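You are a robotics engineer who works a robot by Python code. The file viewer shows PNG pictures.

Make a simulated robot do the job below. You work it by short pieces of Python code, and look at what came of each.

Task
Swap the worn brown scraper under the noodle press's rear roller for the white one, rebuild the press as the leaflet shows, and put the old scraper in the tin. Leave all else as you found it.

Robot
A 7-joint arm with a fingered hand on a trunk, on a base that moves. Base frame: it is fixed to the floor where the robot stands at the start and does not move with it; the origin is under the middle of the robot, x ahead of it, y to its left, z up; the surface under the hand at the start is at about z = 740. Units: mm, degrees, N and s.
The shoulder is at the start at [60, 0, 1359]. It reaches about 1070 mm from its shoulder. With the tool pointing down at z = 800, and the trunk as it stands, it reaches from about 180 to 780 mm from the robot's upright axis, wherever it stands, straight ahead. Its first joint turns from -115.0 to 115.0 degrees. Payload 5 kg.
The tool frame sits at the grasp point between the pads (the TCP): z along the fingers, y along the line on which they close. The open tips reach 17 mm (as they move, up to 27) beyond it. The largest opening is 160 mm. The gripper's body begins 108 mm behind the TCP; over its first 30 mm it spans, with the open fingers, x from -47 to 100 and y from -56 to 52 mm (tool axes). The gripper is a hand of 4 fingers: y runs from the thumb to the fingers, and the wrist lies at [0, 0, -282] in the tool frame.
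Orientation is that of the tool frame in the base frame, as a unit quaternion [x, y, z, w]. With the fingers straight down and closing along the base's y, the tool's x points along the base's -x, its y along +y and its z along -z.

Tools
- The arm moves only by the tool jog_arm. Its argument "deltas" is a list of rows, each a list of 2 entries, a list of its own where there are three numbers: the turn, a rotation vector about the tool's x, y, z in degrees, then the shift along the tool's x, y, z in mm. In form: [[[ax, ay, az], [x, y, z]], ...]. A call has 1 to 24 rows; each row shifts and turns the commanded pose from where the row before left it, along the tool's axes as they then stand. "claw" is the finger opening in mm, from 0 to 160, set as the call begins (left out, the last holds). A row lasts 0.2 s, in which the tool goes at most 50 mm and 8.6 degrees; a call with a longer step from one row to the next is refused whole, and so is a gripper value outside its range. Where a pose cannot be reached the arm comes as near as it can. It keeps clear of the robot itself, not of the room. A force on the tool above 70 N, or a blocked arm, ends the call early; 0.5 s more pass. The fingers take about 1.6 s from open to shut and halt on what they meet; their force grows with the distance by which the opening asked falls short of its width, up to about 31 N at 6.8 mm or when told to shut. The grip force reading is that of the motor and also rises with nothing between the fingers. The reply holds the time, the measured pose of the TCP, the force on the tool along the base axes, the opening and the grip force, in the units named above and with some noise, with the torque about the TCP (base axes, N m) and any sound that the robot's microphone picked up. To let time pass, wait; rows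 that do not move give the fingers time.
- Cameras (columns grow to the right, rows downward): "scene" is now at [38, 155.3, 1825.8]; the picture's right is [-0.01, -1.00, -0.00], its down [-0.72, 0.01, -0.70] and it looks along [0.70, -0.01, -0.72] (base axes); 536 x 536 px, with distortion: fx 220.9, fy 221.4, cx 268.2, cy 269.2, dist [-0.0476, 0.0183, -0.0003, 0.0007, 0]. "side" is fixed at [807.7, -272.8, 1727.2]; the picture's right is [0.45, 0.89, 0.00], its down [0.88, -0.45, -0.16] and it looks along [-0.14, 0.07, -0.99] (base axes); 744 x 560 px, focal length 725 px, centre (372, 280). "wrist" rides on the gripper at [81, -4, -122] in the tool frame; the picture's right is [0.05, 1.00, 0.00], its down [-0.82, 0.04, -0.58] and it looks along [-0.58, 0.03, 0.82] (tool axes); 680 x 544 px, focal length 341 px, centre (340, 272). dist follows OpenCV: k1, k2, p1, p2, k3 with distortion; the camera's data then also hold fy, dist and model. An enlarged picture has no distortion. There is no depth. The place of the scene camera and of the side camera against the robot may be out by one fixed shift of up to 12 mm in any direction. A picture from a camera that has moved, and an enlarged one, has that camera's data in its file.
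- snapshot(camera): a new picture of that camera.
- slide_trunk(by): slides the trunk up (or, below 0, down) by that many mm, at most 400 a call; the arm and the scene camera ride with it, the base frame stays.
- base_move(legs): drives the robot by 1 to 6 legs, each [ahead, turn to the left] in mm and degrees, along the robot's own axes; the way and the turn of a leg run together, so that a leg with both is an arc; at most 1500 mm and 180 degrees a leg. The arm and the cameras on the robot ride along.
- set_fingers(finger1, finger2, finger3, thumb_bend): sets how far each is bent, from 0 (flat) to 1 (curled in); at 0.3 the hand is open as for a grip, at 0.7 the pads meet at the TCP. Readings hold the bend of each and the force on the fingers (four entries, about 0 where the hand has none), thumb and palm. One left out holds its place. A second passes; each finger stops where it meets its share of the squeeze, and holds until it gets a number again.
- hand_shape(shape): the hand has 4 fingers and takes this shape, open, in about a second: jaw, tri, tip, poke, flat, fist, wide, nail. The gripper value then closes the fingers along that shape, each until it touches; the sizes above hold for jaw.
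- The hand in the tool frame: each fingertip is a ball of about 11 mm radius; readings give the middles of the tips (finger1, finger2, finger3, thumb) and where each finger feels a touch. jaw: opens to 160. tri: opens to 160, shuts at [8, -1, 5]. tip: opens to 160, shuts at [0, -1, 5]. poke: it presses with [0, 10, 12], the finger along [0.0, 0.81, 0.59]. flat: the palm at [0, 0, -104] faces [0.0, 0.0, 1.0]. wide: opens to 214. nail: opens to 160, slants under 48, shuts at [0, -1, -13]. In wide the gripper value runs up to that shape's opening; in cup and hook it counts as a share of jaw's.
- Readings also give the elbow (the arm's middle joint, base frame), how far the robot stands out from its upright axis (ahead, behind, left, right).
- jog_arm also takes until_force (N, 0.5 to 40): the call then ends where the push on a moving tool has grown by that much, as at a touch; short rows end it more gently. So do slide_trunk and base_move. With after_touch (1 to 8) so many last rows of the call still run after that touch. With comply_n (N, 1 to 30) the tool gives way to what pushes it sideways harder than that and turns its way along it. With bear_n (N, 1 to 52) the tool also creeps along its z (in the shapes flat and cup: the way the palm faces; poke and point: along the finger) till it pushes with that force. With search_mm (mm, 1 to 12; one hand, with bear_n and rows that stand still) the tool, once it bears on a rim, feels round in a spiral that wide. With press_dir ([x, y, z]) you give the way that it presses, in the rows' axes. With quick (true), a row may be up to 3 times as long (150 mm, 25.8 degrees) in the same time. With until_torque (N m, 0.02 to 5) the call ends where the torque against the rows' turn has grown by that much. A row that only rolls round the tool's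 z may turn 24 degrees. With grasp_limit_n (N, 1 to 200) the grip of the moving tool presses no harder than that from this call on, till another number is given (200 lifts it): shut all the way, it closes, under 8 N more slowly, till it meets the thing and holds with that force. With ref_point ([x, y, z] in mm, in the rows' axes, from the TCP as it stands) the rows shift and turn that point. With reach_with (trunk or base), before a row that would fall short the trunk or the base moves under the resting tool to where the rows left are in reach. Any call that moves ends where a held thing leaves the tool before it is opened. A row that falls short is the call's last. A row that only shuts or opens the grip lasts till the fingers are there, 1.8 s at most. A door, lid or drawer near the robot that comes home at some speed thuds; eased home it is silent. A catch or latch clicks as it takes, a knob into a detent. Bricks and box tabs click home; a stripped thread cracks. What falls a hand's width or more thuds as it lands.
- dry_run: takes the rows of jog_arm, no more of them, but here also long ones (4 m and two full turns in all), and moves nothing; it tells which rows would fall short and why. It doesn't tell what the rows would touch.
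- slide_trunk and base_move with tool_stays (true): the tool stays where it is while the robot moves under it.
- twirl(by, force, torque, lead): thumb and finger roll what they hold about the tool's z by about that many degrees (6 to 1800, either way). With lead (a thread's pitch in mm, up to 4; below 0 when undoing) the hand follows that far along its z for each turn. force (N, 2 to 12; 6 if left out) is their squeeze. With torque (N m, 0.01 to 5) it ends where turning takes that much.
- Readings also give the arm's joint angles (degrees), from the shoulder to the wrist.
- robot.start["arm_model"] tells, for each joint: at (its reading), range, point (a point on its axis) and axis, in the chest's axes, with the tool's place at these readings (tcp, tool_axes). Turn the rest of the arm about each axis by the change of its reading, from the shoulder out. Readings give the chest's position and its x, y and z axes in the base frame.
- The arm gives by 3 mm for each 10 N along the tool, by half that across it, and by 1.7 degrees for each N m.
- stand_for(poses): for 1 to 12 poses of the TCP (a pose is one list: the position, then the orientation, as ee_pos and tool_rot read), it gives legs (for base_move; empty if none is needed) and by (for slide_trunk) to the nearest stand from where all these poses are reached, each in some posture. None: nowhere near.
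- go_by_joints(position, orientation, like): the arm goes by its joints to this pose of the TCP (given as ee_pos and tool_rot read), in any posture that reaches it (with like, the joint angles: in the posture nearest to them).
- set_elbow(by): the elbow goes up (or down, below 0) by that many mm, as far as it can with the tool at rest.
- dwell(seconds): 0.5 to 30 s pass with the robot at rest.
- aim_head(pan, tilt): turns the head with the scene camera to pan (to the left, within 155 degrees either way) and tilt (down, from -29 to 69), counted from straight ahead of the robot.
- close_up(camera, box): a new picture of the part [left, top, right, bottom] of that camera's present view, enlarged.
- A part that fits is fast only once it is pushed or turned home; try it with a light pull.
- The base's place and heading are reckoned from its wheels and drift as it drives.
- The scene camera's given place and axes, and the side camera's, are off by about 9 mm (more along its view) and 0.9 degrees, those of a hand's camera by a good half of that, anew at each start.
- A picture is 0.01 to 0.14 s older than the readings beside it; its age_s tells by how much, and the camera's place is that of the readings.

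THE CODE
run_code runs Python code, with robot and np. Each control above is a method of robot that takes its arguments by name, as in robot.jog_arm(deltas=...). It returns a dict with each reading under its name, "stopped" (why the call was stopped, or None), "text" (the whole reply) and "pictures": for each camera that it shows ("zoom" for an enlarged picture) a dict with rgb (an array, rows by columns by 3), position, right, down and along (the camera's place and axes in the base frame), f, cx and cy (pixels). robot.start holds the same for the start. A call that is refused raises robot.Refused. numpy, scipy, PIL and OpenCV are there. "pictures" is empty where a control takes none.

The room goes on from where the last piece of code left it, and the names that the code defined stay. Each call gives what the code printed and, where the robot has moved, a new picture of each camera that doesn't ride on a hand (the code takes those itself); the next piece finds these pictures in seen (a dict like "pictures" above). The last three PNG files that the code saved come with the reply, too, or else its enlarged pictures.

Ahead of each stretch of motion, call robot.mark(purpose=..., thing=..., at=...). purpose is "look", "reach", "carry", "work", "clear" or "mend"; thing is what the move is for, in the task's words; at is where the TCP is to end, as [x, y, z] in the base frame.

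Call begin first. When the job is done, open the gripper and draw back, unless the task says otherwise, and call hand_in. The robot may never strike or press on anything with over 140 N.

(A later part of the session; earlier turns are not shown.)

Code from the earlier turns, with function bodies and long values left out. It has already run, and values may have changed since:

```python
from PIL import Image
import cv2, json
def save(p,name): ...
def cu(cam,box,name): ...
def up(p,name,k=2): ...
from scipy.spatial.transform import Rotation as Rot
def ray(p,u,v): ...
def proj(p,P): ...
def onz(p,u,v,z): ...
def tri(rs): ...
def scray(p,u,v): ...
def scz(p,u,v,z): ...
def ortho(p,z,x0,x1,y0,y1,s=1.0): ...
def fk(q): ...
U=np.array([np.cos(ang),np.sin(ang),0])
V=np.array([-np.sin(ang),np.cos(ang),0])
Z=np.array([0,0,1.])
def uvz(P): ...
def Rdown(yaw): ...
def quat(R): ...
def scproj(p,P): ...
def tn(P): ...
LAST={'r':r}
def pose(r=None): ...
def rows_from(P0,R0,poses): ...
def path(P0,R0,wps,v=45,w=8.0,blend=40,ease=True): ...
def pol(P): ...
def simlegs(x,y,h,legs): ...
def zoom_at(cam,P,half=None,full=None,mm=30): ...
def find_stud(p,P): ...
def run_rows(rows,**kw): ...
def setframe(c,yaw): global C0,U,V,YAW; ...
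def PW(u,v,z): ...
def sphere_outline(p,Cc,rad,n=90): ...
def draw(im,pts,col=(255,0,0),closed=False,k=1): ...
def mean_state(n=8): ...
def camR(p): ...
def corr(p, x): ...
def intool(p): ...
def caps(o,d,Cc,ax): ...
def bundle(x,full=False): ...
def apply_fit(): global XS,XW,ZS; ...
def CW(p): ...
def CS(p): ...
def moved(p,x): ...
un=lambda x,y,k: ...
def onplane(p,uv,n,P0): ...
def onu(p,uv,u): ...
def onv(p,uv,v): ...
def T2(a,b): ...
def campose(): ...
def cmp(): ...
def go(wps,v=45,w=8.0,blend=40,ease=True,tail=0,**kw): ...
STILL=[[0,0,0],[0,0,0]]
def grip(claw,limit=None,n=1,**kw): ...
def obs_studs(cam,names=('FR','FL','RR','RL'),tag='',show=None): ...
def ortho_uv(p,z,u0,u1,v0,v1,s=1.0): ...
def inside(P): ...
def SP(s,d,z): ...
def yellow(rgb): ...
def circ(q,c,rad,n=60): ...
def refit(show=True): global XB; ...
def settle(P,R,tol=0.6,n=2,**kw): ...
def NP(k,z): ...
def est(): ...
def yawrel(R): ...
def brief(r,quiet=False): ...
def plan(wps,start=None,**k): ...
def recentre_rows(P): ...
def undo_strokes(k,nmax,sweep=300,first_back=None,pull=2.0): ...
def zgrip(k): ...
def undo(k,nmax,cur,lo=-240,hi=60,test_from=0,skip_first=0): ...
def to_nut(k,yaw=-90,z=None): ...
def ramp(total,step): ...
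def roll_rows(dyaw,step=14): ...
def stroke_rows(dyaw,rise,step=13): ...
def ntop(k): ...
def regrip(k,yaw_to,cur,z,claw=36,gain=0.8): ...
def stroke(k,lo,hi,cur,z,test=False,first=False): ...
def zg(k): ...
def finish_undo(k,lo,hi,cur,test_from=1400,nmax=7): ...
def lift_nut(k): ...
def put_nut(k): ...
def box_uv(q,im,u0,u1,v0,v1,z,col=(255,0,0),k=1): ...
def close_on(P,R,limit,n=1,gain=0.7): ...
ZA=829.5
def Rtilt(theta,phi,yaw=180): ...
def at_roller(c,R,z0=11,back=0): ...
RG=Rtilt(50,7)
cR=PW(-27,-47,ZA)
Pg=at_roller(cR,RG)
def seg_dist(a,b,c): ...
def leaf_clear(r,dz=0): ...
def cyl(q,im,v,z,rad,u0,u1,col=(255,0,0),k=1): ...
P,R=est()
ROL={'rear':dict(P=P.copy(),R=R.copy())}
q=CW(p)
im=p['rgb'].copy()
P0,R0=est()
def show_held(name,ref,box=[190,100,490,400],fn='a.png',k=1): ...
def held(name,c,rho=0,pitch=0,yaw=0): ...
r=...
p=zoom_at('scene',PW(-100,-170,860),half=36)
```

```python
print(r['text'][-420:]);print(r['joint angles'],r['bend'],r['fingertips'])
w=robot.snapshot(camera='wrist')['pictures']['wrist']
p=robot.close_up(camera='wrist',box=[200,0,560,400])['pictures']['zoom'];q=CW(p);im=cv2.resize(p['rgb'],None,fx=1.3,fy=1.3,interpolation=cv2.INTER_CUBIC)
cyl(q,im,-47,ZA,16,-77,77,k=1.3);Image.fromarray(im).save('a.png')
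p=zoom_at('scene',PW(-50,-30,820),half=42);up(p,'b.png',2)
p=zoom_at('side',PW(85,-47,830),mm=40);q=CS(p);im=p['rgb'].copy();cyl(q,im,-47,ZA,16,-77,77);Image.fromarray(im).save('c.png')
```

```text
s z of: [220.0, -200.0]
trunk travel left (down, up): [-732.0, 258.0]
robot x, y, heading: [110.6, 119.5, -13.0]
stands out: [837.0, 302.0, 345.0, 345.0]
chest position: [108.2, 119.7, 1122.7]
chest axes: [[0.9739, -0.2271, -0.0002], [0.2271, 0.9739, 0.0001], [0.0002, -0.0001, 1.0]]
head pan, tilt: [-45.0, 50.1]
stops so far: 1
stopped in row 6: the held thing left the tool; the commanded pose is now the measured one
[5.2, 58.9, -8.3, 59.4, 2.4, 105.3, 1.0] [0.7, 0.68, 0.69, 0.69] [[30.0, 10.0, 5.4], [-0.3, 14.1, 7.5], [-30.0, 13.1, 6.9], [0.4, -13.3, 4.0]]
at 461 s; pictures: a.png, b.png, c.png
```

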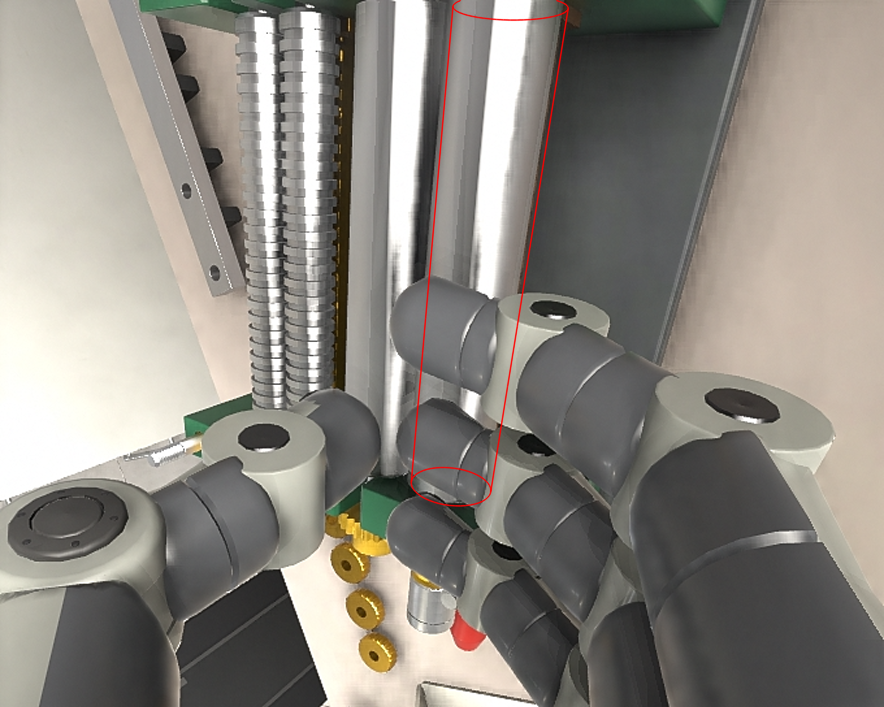

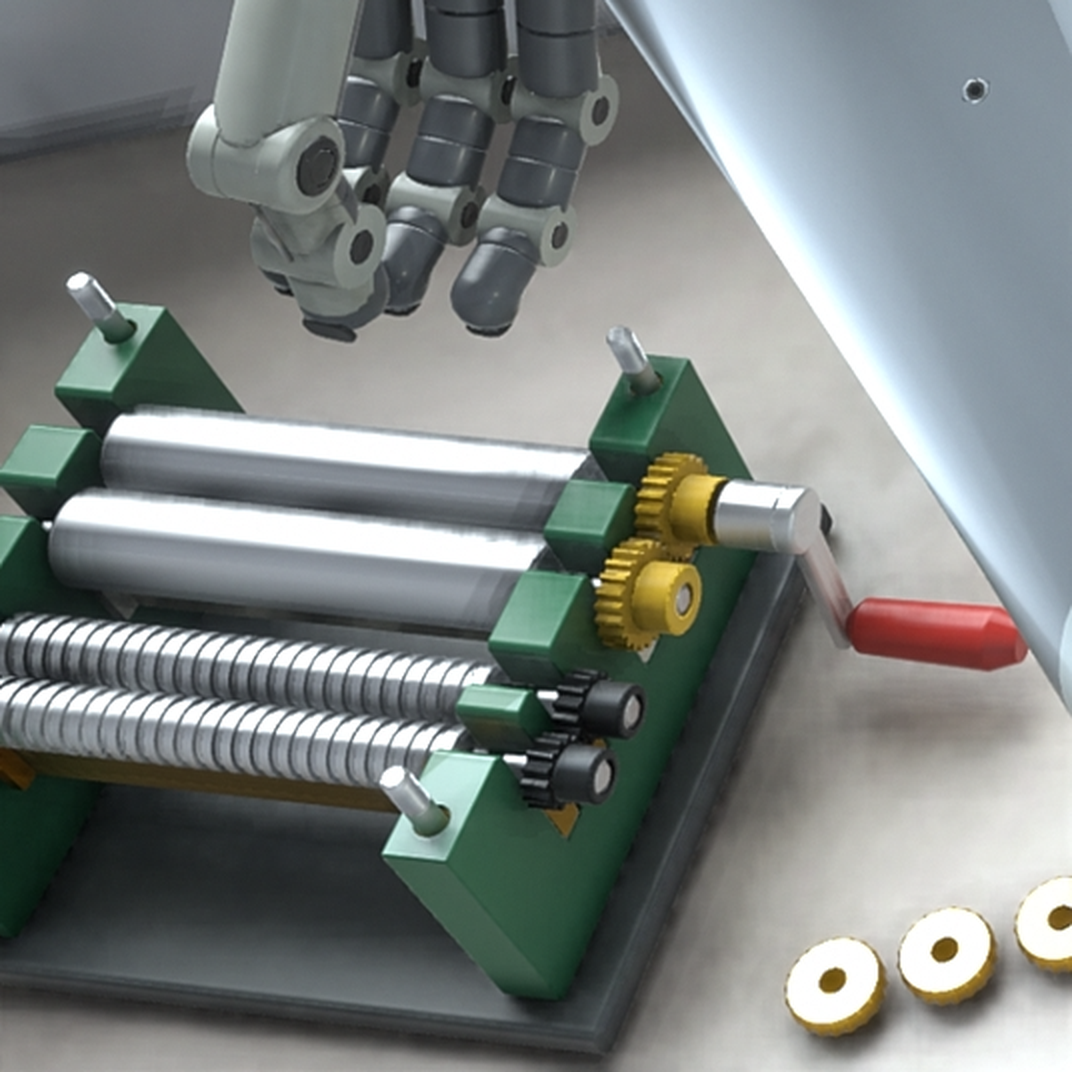

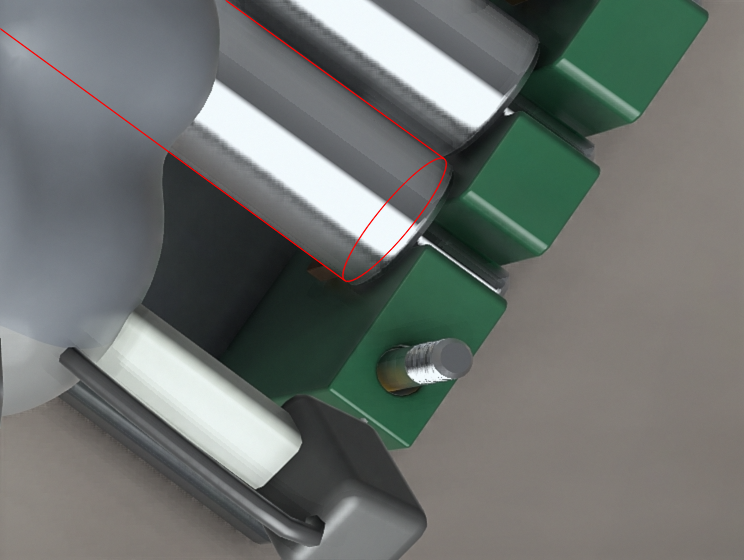

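```python
RG=Rtilt(52,6);cR=PW(-27,-47,ZA)
Pg=at_roller(cR,RG,9);Ppre=at_roller(cR,RG,9,back=11)
robot.mark(purpose='mend',thing='rear roller',at=Pg.tolist())
r=go([(Ppre+[0,0,35],RG)],v=20,w=4,claw=50)
r=go([(Ppre,RG),(Pg,RG)],v=8,blend=6,until_force=4)
P,R=est();print('roller centre in tool',R.T@(cR-P),leaf_clear(r),r['joint angles'])
r=close_on(Pg,RG,31,n=6,gain=0.6)
def grip_angles(c):
    P,R=est();cc=uvz(c)
    for t in LAST['r'].get('touch',[]):
        if t is not None:
            d=uvz(P+R@np.array(t))-cc;print('   radius %.1f angle %.0f'%(np.hypot(d[1],d[2]),np.degrees(np.arctan2(d[2],d[1]))),t)
grip_angles(cR);P,R=est()
ROL['rear'].update(P=P.copy(),R=R.copy(),c=cR.copy())
p=robot.close_up(camera='wrist',box=[190,100,490,400])['pictures']['zoom'];ROL['rear']['pic']=CW(p)
show_held('rear',ROL['rear']['pic'])
```

```text
t 462.4 uvz [-29.6 -62.9 876.4] yaw 175.0 zdir [ 6.3 51.3] F [-0.2 -0.4  0.9] M [ 0.   -0.02  0.  ] gap 50.0 grip 0.1 ff [0.1, 0.0, 0.0, 0.0, 0.0] q7 -7.9 
t 464.8 uvz [-27.6 -52.9 835.3] yaw 175.3 zdir [ 6.1 51.7] F [ 0.  -0.2 -0.3] M [ 0.   -0.01  0.03] gap 50.0 grip 0.1 ff [0.1, 0.0, 0.0, 0.0, 0.0] q7 -7.2 
roller centre in tool [-0.31  0.98  8.22] 93.08911492480267 [10.5, 78.6, -2.4, 40.1, -4.3, 124.4, -7.2]
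t 466.5 uvz [-27.8 -54.4 835.4] yaw 175.4 zdir [ 5.7 51.6] F [-0.3 -0.6 -0.2] M [-0.02  0.03  0.05] gap 26.6 grip 30.5 ff [7.4, 9.6, 9.8, 0.0, 26.8] q7 -7.1 
   touch [[2.8, -60.2, 819.9], [-27.1, -57.2, 818.7], [-58.1, -56.2, 815.7], [-26.2, -42.1, 843.8]]
   radius 16.3 angle -144 [30.0, 15.7, 8.0]
   radius 14.8 angle -133 [-0.1, 14.8, 8.1]
   radius 16.6 angle -124 [-31.2, 16.7, 7.7]
   radius 15.1 angle 71 [1.1, -14.2, 4.6]
at 467 s; pictures: scene, side, a.png
```

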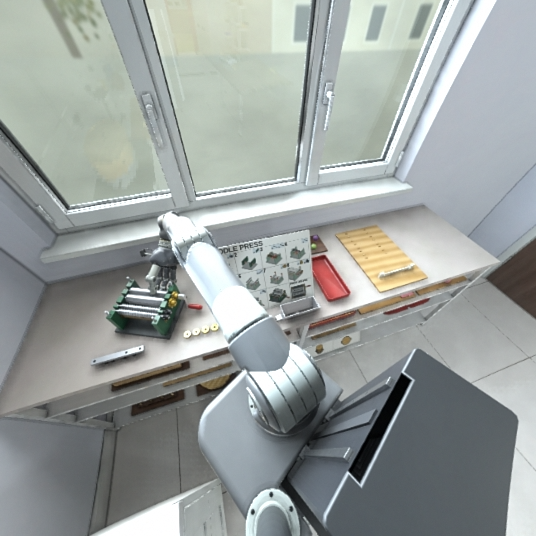

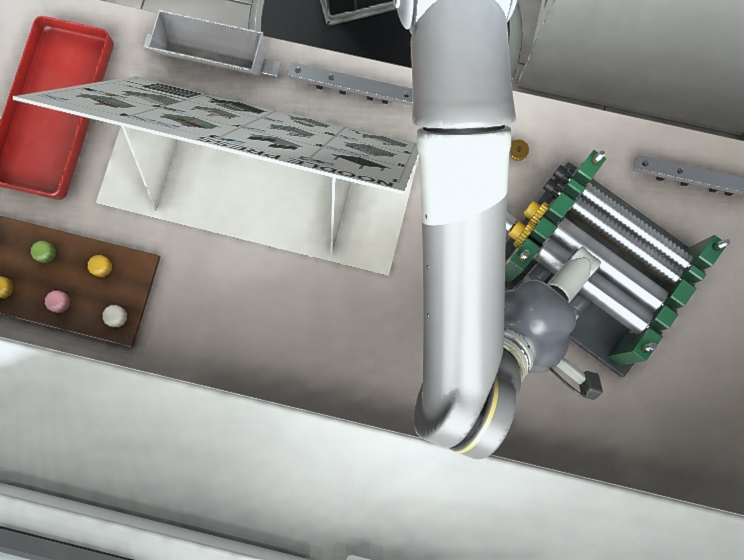

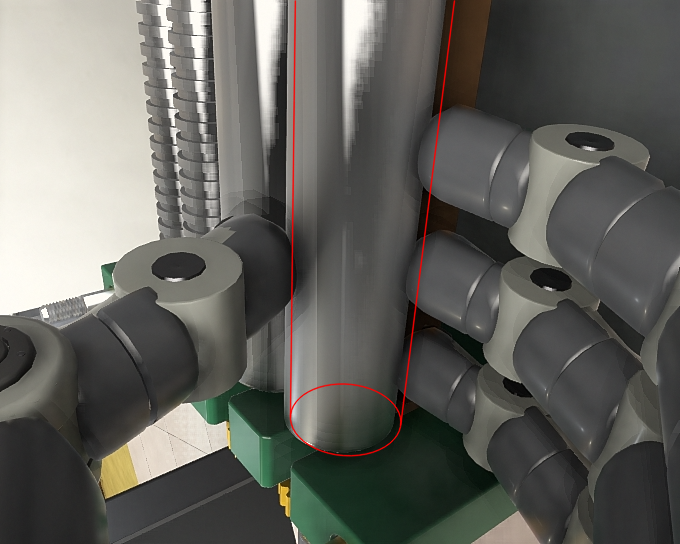

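```python
robot.mark(purpose='carry',thing='rear roller',at=held('rear',PW(-27,-63,ZA+26))[0].tolist())
r=go([held('rear',PW(-27.5,-47,ZA+30))],v=4,until_force=12,tail=3)
show_held('rear',ROL['rear']['pic'],box=[190,130,490,430]);print(r.get('touch'),r['fingertips'])
p=zoom_at('scene',PW(-90,-47,850),half=22);up(p,'b.png',1)
```

```text
t 469.1 uvz [-28.6 -54.6 864.6] yaw 175.4 zdir [ 5.7 51.6] F [-0.1  0.1 -5.6] M [-0.03 -0.03 -0.01] gap 26.3 grip 31.0 ff [9.0, 11.2, 9.8, 0.0, 26.3] q7 -7.2 
[[30.1, 14.8, 6.8], [0.1, 15.7, 7.5], [-30.2, 16.4, 7.2], [-0.2, -15.5, 5.0]] [[29.5, 23.4, 5.6], [-0.6, 23.6, 5.7], [-29.8, 24.4, 7.0], [0.3, -24.1, 2.7]]
at 469 s; pictures: scene, side, a.png, b.png
```

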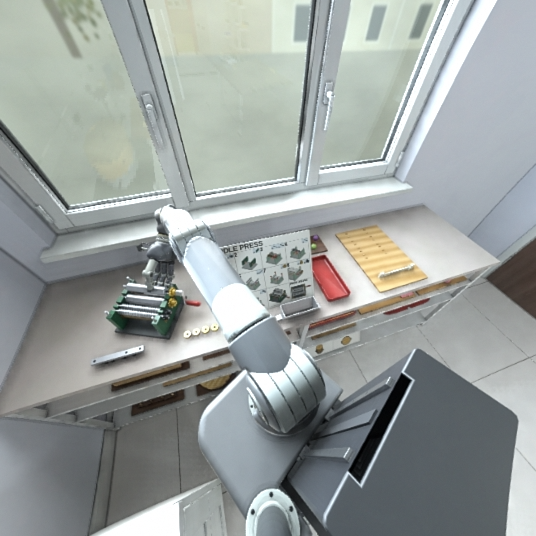

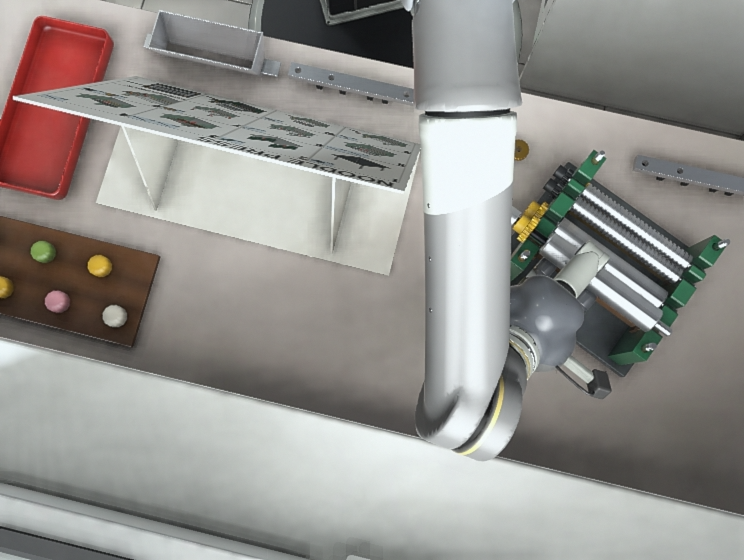

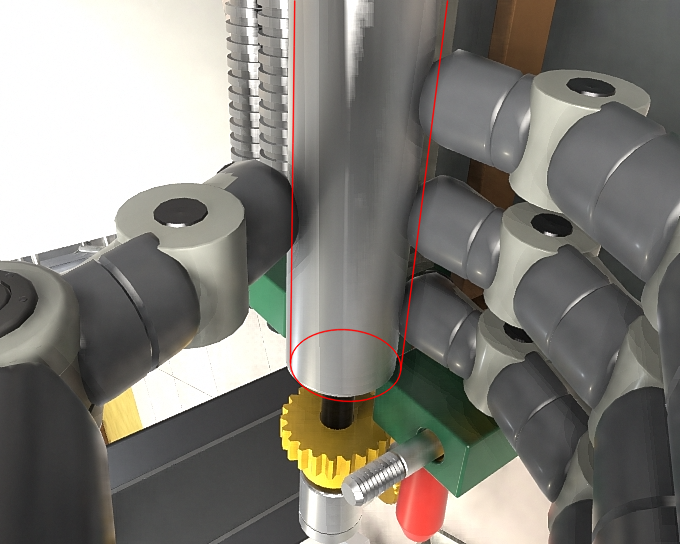

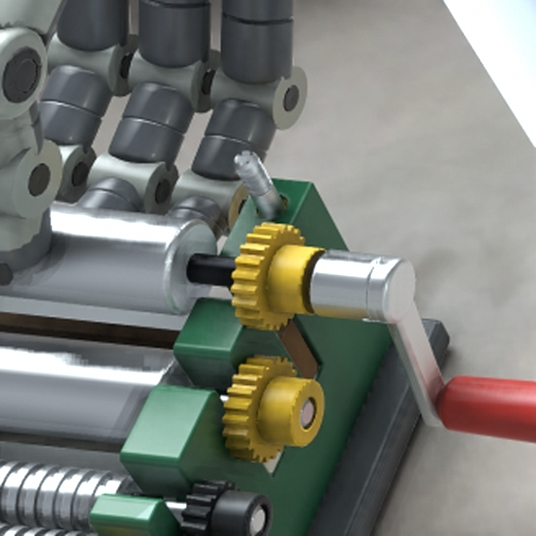

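```python
r=go([held('rear',PW(-28,-64,ZA+30))],v=3,until_force=5)
assert not r['stopped']
P0,R0=est()
r=go([(P0-[0,0,9],R0)],v=1.5,ease=False,until_force=4)
r=brief(robot.dwell(seconds=0.6))
g=ROL['rear'];P,R=est();print('roller centre',uvz(P+R@g['R'].T@(g['c']-g['P'])))
show_held('rear',ROL['rear']['pic'],box=[190,130,490,430])
p=zoom_at('side',PW(85,-60,850),mm=40);save(p,'b.png')
```

```text
t 470.8 uvz [-28.4 -71.3 864. ] yaw 175.4 zdir [ 5.7 51.6] F [-1.1 -0.8 -5.2] M [-0.05 -0.03 -0.03] gap 26.3 grip 31.2 ff [8.9, 11.1, 9.8, 0.0, 26.0] q7 -9.1 
t 472.4 uvz [-28.  -72.8 862.4] yaw 175.4 zdir [ 5.6 51.6] F [-0.6 -0.7 -2.3] M [-0.06 -0.01  0.03] gap 26.3 grip 31.2 ff [8.7, 11.1, 10.3, 0.0, 28.6] q7 -9.2 STOP stopped in row 5: the force on the tool changed by as much as was aske
t 472.9 uvz [-27.9 -72.7 862.4] yaw 175.4 zdir [ 5.6 51.6] F [-0.3 -0.  -3. ] M [-0.01  0.03  0.  ] gap 26.3 grip 31.1 ff [8.7, 11.1, 10.3, 0.0, 28.4] q7 -9.2 
roller centre [-27.18 -65.35 856.52]
at 473 s; pictures: scene, side, a.png, b.png
```

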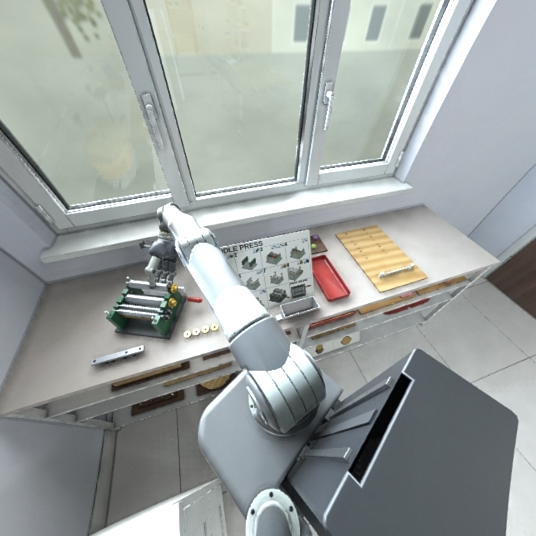

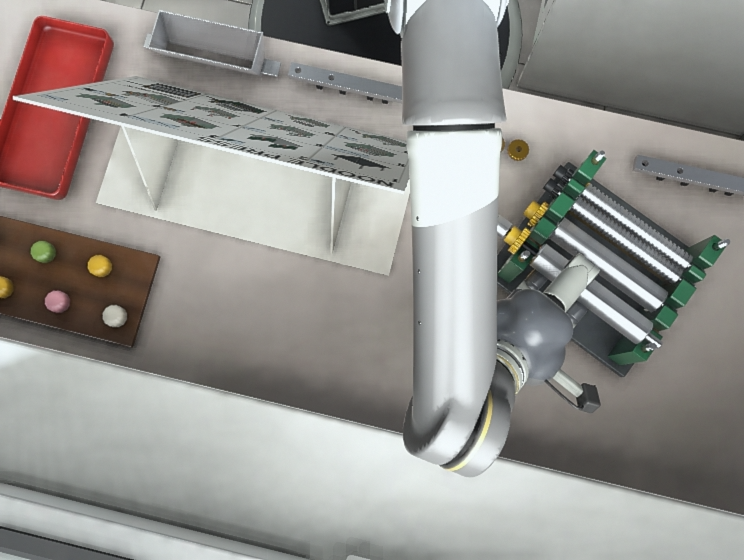

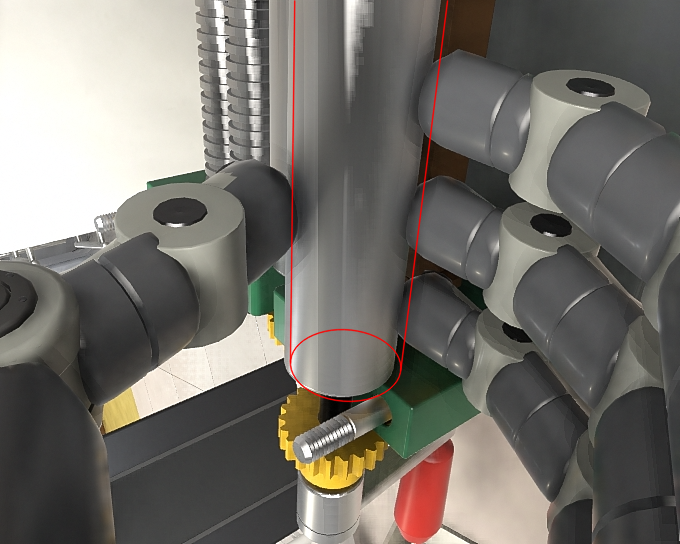

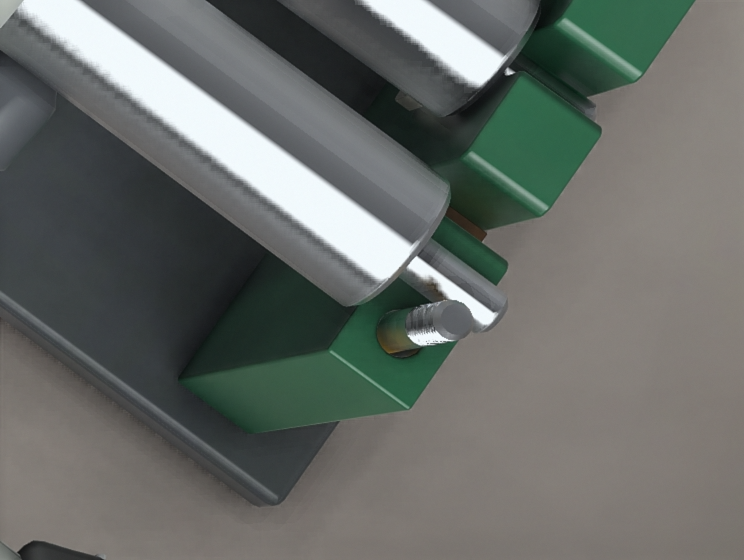

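```python
r=grip(40,n=2)
def fit_axis(name='',guess=None):
    pass
p=zoom_at('side',PW(85,-60,850),mm=40);q=CS(p);im=p['rgb'].copy();cyl(q,im,-65,855.4,16,-78,78);cyl(q,im,-65,855.4,4,78,100);Image.fromarray(im).save('b.png')
p=robot.close_up(camera='wrist',box=[190,130,490,430])['pictures']['zoom'];q=CW(p);im=p['rgb'].copy();cyl(q,im,-65,855.4,16,-77,77);Image.fromarray(im).save('a.png')
```

```text
t 474.4 uvz [-28.3 -71.8 862.1] yaw 175.4 zdir [ 5.7 51.6] F [-0.2 -0.1 -0.5] M [ 0.03  0.02 -0.04] gap 39.8 grip 0.0 ff [0.0, 0.1, 0.1, 0.0, 0.1] q7 -9.1
at 474 s; pictures: scene, side, b.png, a.png
```

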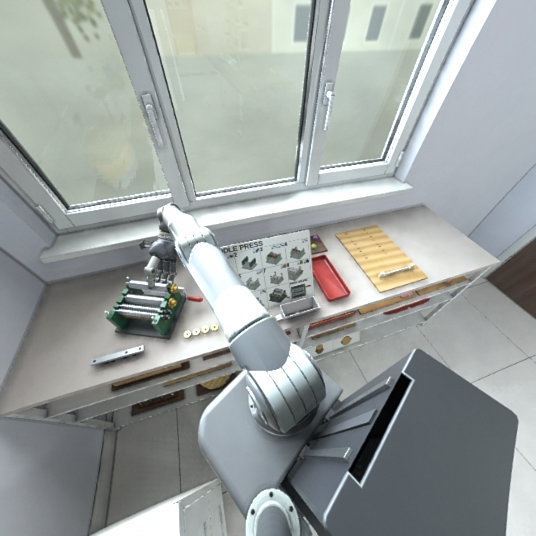

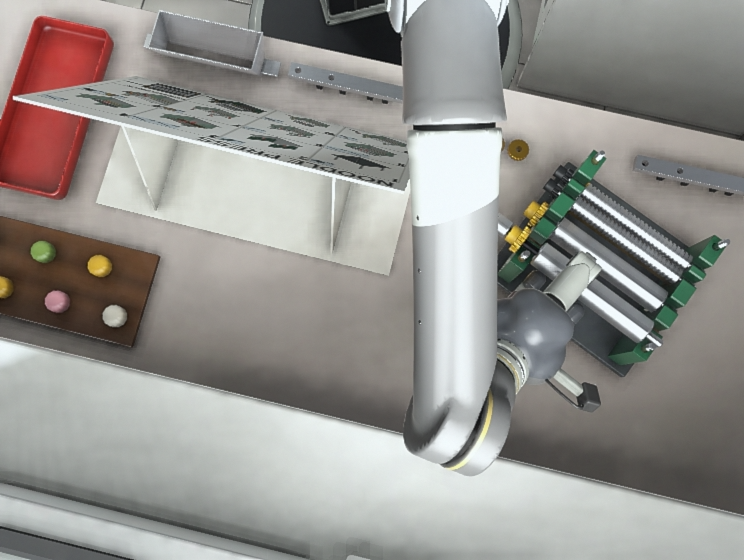

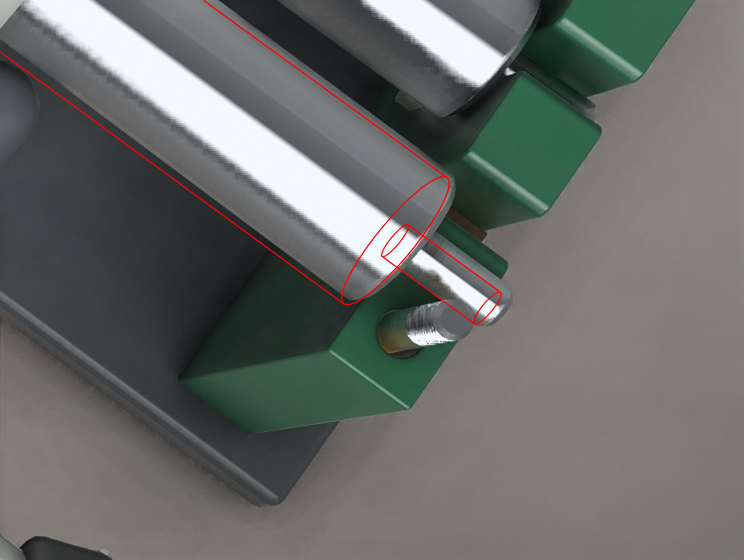

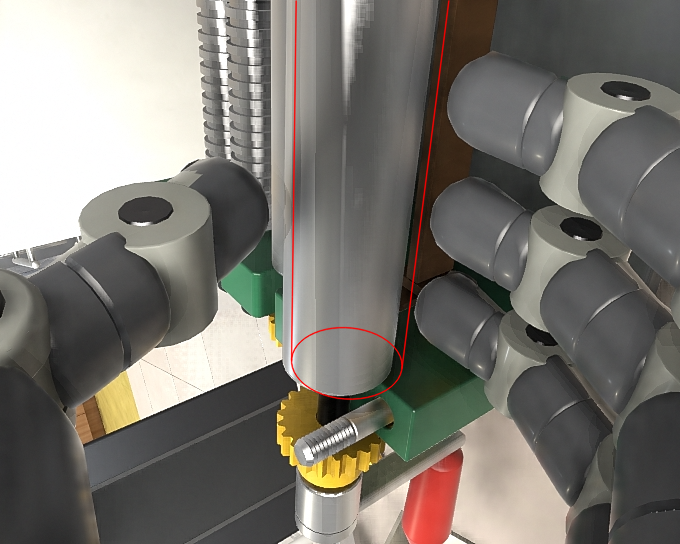

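```python
cR=PW(-27,-63.7,856.2);RG=Rtilt(48,5);Pg=at_roller(cR,RG,2.5)
r=go([(Pg,RG)],v=5,w=2,until_force=4)
r=close_on(Pg,RG,31,n=6,gain=0.6);grip_angles(cR);P,R=est();print('roller centre in tool',R.T@(cR-P))
ROL['rear'].update(P=P.copy(),R=R.copy(),c=cR.copy())
p=robot.close_up(camera='wrist',box=[190,130,490,430])['pictures']['zoom'];ROL['rear']['pic']=CW(p)
def show_held(name,box=[190,130,490,430],fn='a.png',k=1):
    ref=ROL[name]['pic'];c=uvz(ROL[name]['c'])
    p=robot.close_up(camera='wrist',box=box)['pictures']['zoom'];im=p['rgb'].copy()
    q=dict(ref);q['f'],q['cx'],q['cy']=p['f'],p['cx'],p['cy']
    if k!=1: im=cv2.resize(im,None,fx=k,fy=k,interpolation=cv2.INTER_CUBIC)
    cyl(q,im,c[1],c[2],16,-76.5,79,k=k);Image.fromarray(im).save(fn)
show_held('rear',fn='a.png')
robot.mark(purpose='carry',thing='rear roller',at=PW(-10,-180,775).tolist())
r=go([held('rear',PW(-27,-62,ZA+50),0)],v=4,until_force=12,tail=2)
if not r['stopped']: r=go([held('rear',PW(-27,-62,ZA+74),8)],v=4,w=1.5,until_force=5,tail=2)
print(r.get('touch'));show_held('rear',fn='b.png')
```

```text
t 475.7 uvz [-28.1 -64.5 858. ] yaw 176.0 zdir [ 5.5 47.7] F [0.2 0.5 0. ] M [ 0.03  0.02 -0.02] gap 39.8 grip 0.0 ff [0.0, 0.0, 0.0, 0.0, 0.0] q7 -5.7 
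t 477.6 uvz [-27.2 -65.6 857.9] yaw 176.5 zdir [ 4.7 47.7] F [-0.3  0.3  0.1] M [ 0.01  0.04 -0.01] gap 28.5 grip 31.5 ff [9.4, 9.5, 9.3, 0.0, 28.0] q7 -6.0 
   touch [[2.8, -74.1, 844.1], [-26.6, -73.2, 844.4], [-56.7, -70.1, 842.3], [-27.3, -52.8, 869.1]]
   radius 15.9 angle -131 [29.7, 15.9, 5.5]
   radius 15.1 angle -129 [0.3, 15.1, 3.5]
   radius 15.3 angle -115 [-30.0, 14.6, 4.7]
   radius 16.9 angle 50 [-0.3, -16.9, 2.0]
roller centre in tool [-0.   -0.01  2.62]
t 479.6 uvz [-27.7 -65.5 882. ] yaw 176.5 zdir [ 4.7 47.7] F [ 0.3 -0.3 -5.4] M [ 0.   -0.02  0.  ] gap 28.2 grip 31.0 ff [9.8, 10.2, 10.3, 0.0, 26.1] q7 -6.2 
t 481.6 uvz [-25.  -63.  905.5] yaw 176.9 zdir [ 4.8 39.6] F [-0.   0.4 -5.3] M [-0.03 -0.05  0.01] gap 27.8 grip 30.7 ff [9.4, 9.3, 10.9, 0.1, 25.4] q7 -1.0 
[[30.2, 16.7, 6.3], [0.4, 16.3, 4.0], [-30.1, 15.5, 4.1], [-0.2, -15.6, 2.1]]
at 482 s; pictures: scene, side, a.png, b.png
```

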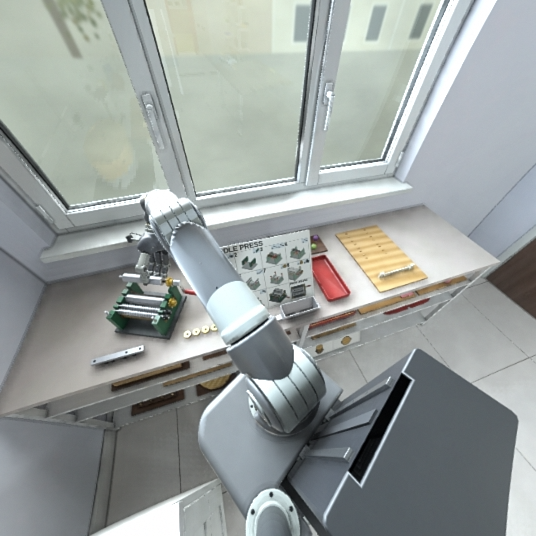

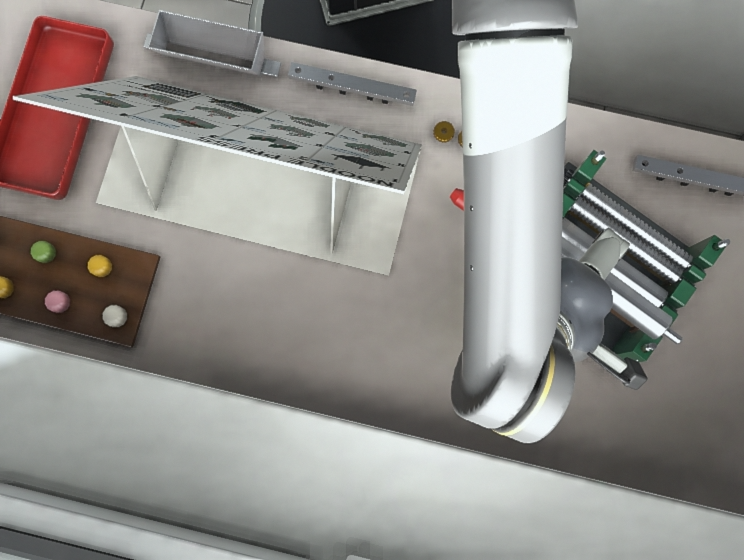

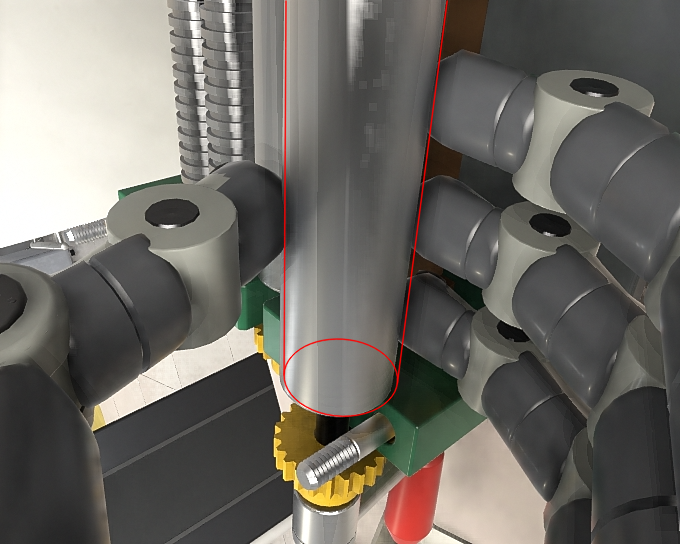

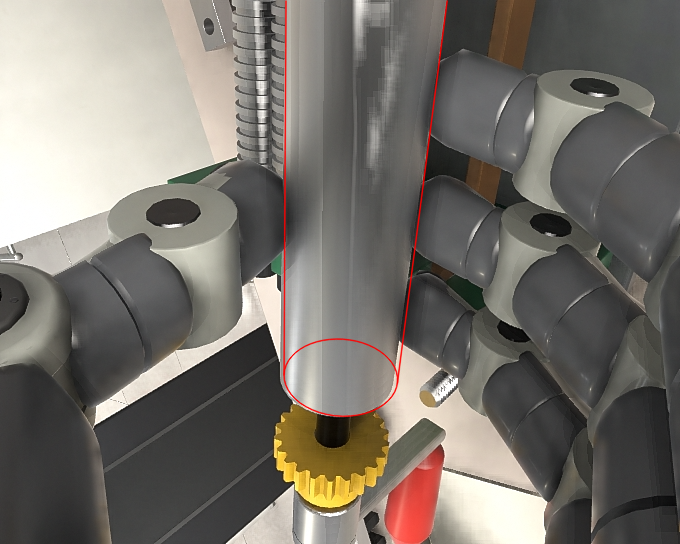

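```python
r=go([held('rear',PW(-20,-130,ZA+76),32),held('rear',PW(-12,-185,ZA+50),56),held('rear',PW(-12,-188,790),73)],v=14,w=3.2,blend=12,tail=2)
print(r.get('touch'));show_held('rear',box=[170,130,570,480],fn='a.png')
p=zoom_at('side',PW(-110,-200,790),mm=130);save(p,'b.png')
```

```text
t 487.0 uvz [ -13.1 -184.8  791.4] yaw -178.1 zdir [  4.7 -24.8] F [-0.1 -0.2 -5.6] M [ 0.01 -0.04  0.01] gap 27.5 grip 31.4 ff [8.8, 8.3, 8.9, 0.0, 27.6] q7 42.9 
[[29.6, 15.0, 7.7], [0.3, 15.6, 4.0], [-29.9, 13.9, 4.6], [-0.6, -17.1, 1.7]]
at 487 s; pictures: scene, side, a.png, b.png
```

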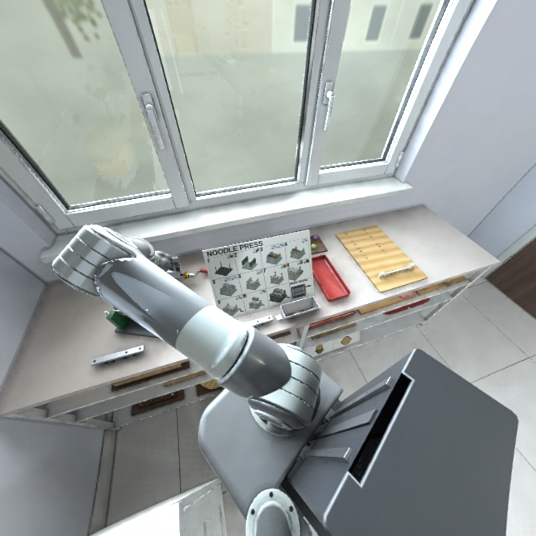

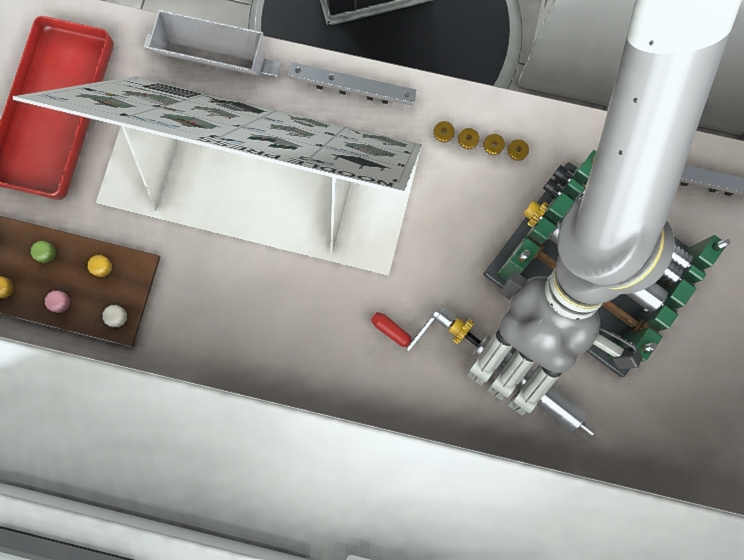

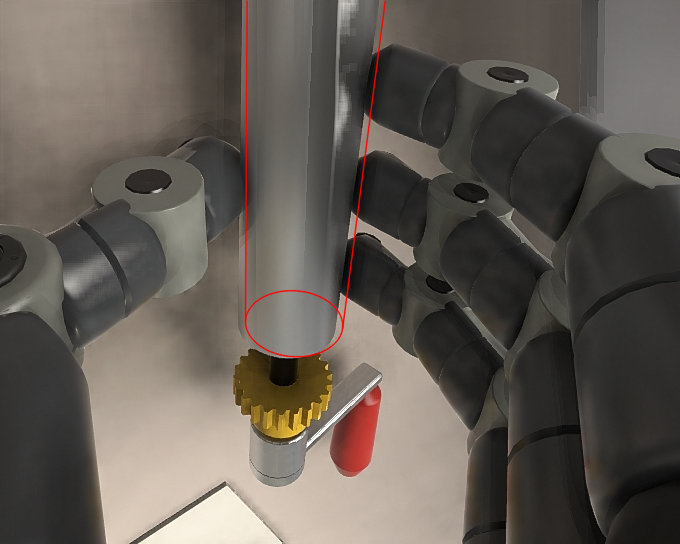

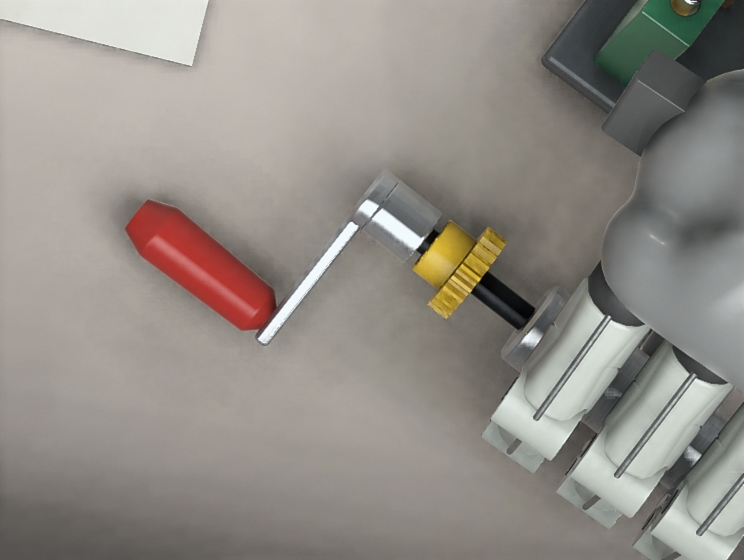

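```python
r=go([held('rear',PW(-12,-188,758),73)],v=3.5,ease=False,until_force=3.5)
g=ROL['rear'];P,R=est();print('roller centre',uvz(P+R@g['R'].T@(g['c']-g['P'])),r.get('touch'))
robot.mark(purpose='clear',thing='rear roller',at=(P+[0,0,100]).tolist())
r=brief(robot.jog_arm(deltas=[STILL]*5,claw=0,grasp_limit_n=2.5))
r=grip(44,n=2)
show_held('rear',box=[170,130,570,480],fn='a.png')
p=zoom_at('side',PW(-110,-200,770),mm=130);save(p,'b.png')
```

```text
t 489.2 uvz [ -13.2 -188.6  770. ] yaw -177.9 zdir [  4.5 -25.1] F [ 0.4 -0.2 -2.1] M [0.02 0.16 0.06] gap 27.5 grip 31.0 ff [8.0, 8.3, 9.5, 0.0, 28.0] q7 43.5 STOP stopped in row 8: the force on the tool changed by as much as was aske
roller centre [ -13.02 -189.69  767.61] [[29.4, 13.9, 6.8], [-0.6, 13.5, 4.1], [-29.7, 13.6, 4.6], [-0.4, -18.5, 3.5]]
t 490.6 uvz [ -13.4 -187.6  770.8] yaw -178.0 zdir [  4.7 -24.9] F [ 0.4 -0.8 -2.7] M [-0.01  0.    0.02] gap 29.3 grip 3.0 ff [0.4, 1.0, 1.3, 0.0, 5.8] q7 43.4 
t 492.3 uvz [ -12.4 -189.8  772.9] yaw -178.0 zdir [  4.7 -25. ] F [-0.2 -1.2  3.6] M [0.11 0.09 0.02] gap 45.3 grip 0.1 ff [0.0, 0.0, 0.1, 0.0, 6.8] q7 43.2
at 492 s; pictures: scene, side, a.png, b.png
```

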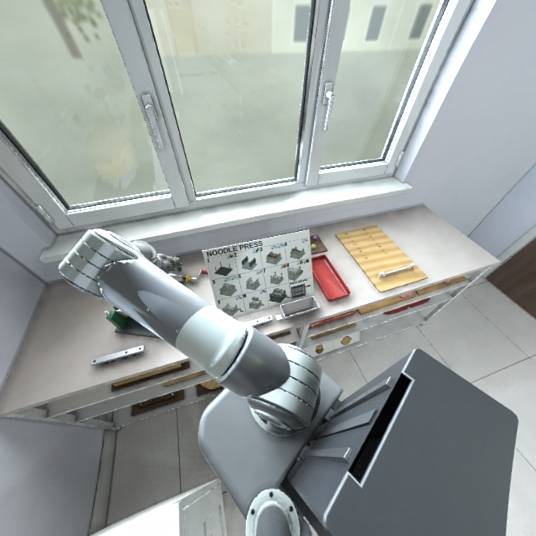

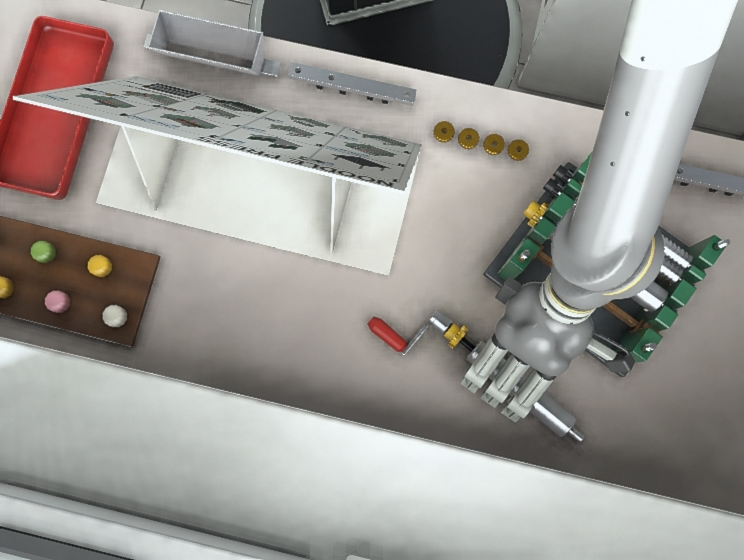

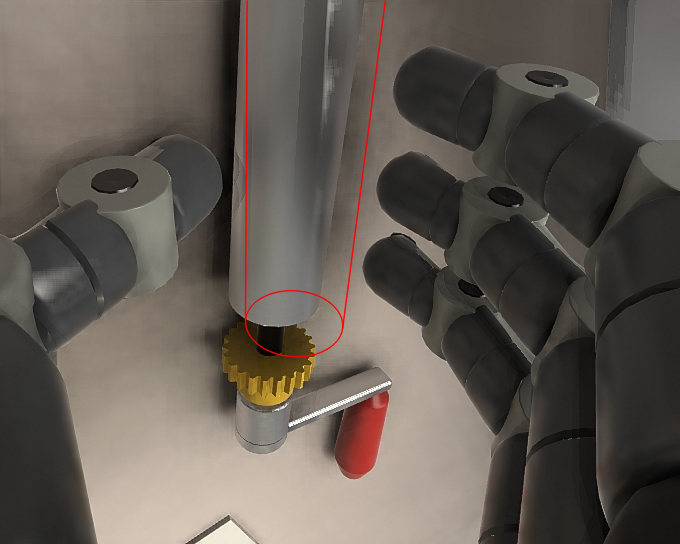

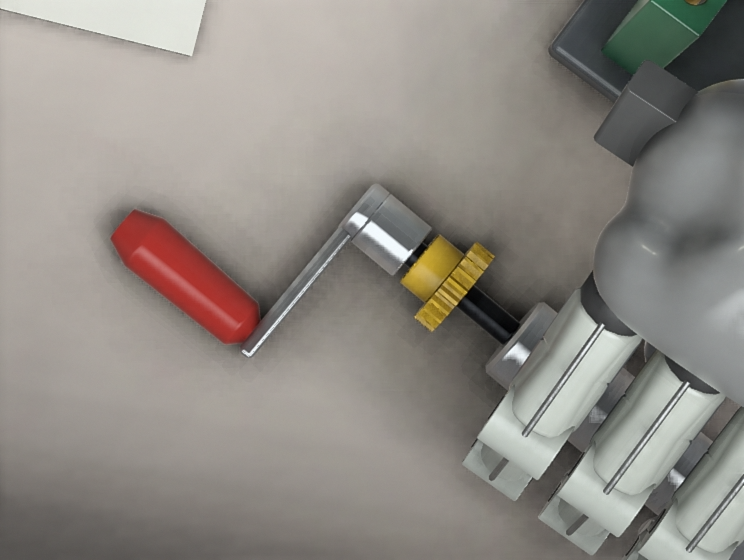

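```python
P0,R0=est()
RF=Rtilt(23,0);cF=PW(-14,-13,ZA)
robot.mark(purpose='reach',thing='front roller',at=at_roller(cF,RF,9).tolist())
r=go([(P0+[0,0,50],R0),(PW(-14,-160,900),Rtilt(-8,2)),(PW(-14,-50,905),RF),(at_roller(cF,RF,9,back=42),RF)],v=35,w=6,blend=20,claw=38)
p=robot.close_up(camera='wrist',box=[200,0,520,420])['pictures']['zoom'];q=CW(p);im=cv2.resize(p['rgb'],None,fx=1.7,fy=1.7,interpolation=cv2.INTER_CUBIC);pf0=q
cyl(q,im,-13,ZA,16,-77,77,k=1.7)
box_uv(q,im,-76,76,-49,-45,812.5,(0,255,0),k=1.7)
Image.fromarray(im).save('a.png')
p=zoom_at('side',PW(70,-47,815),mm=40);pfs=CS(p);im=cv2.resize(p['rgb'],None,fx=1.3,fy=1.3,interpolation=cv2.INTER_CUBIC);box_uv(pfs,im,-76,76,-49,-45,812.5,(0,255,0),k=1.3);Image.fromarray(im).save('b.png')
```

```text
t 495.1 uvz [-14.3 -31.4 873. ] yaw 179.8 zdir [-0. 23.] F [ 0.7  0.4 -0.7] M [0.01 0.02 0.02] gap 38.4 grip 0.1 ff [0.0, 0.0, 0.0, 0.0, 0.0] q7 11.7
at 495 s; pictures: scene, side, a.png, b.png
```

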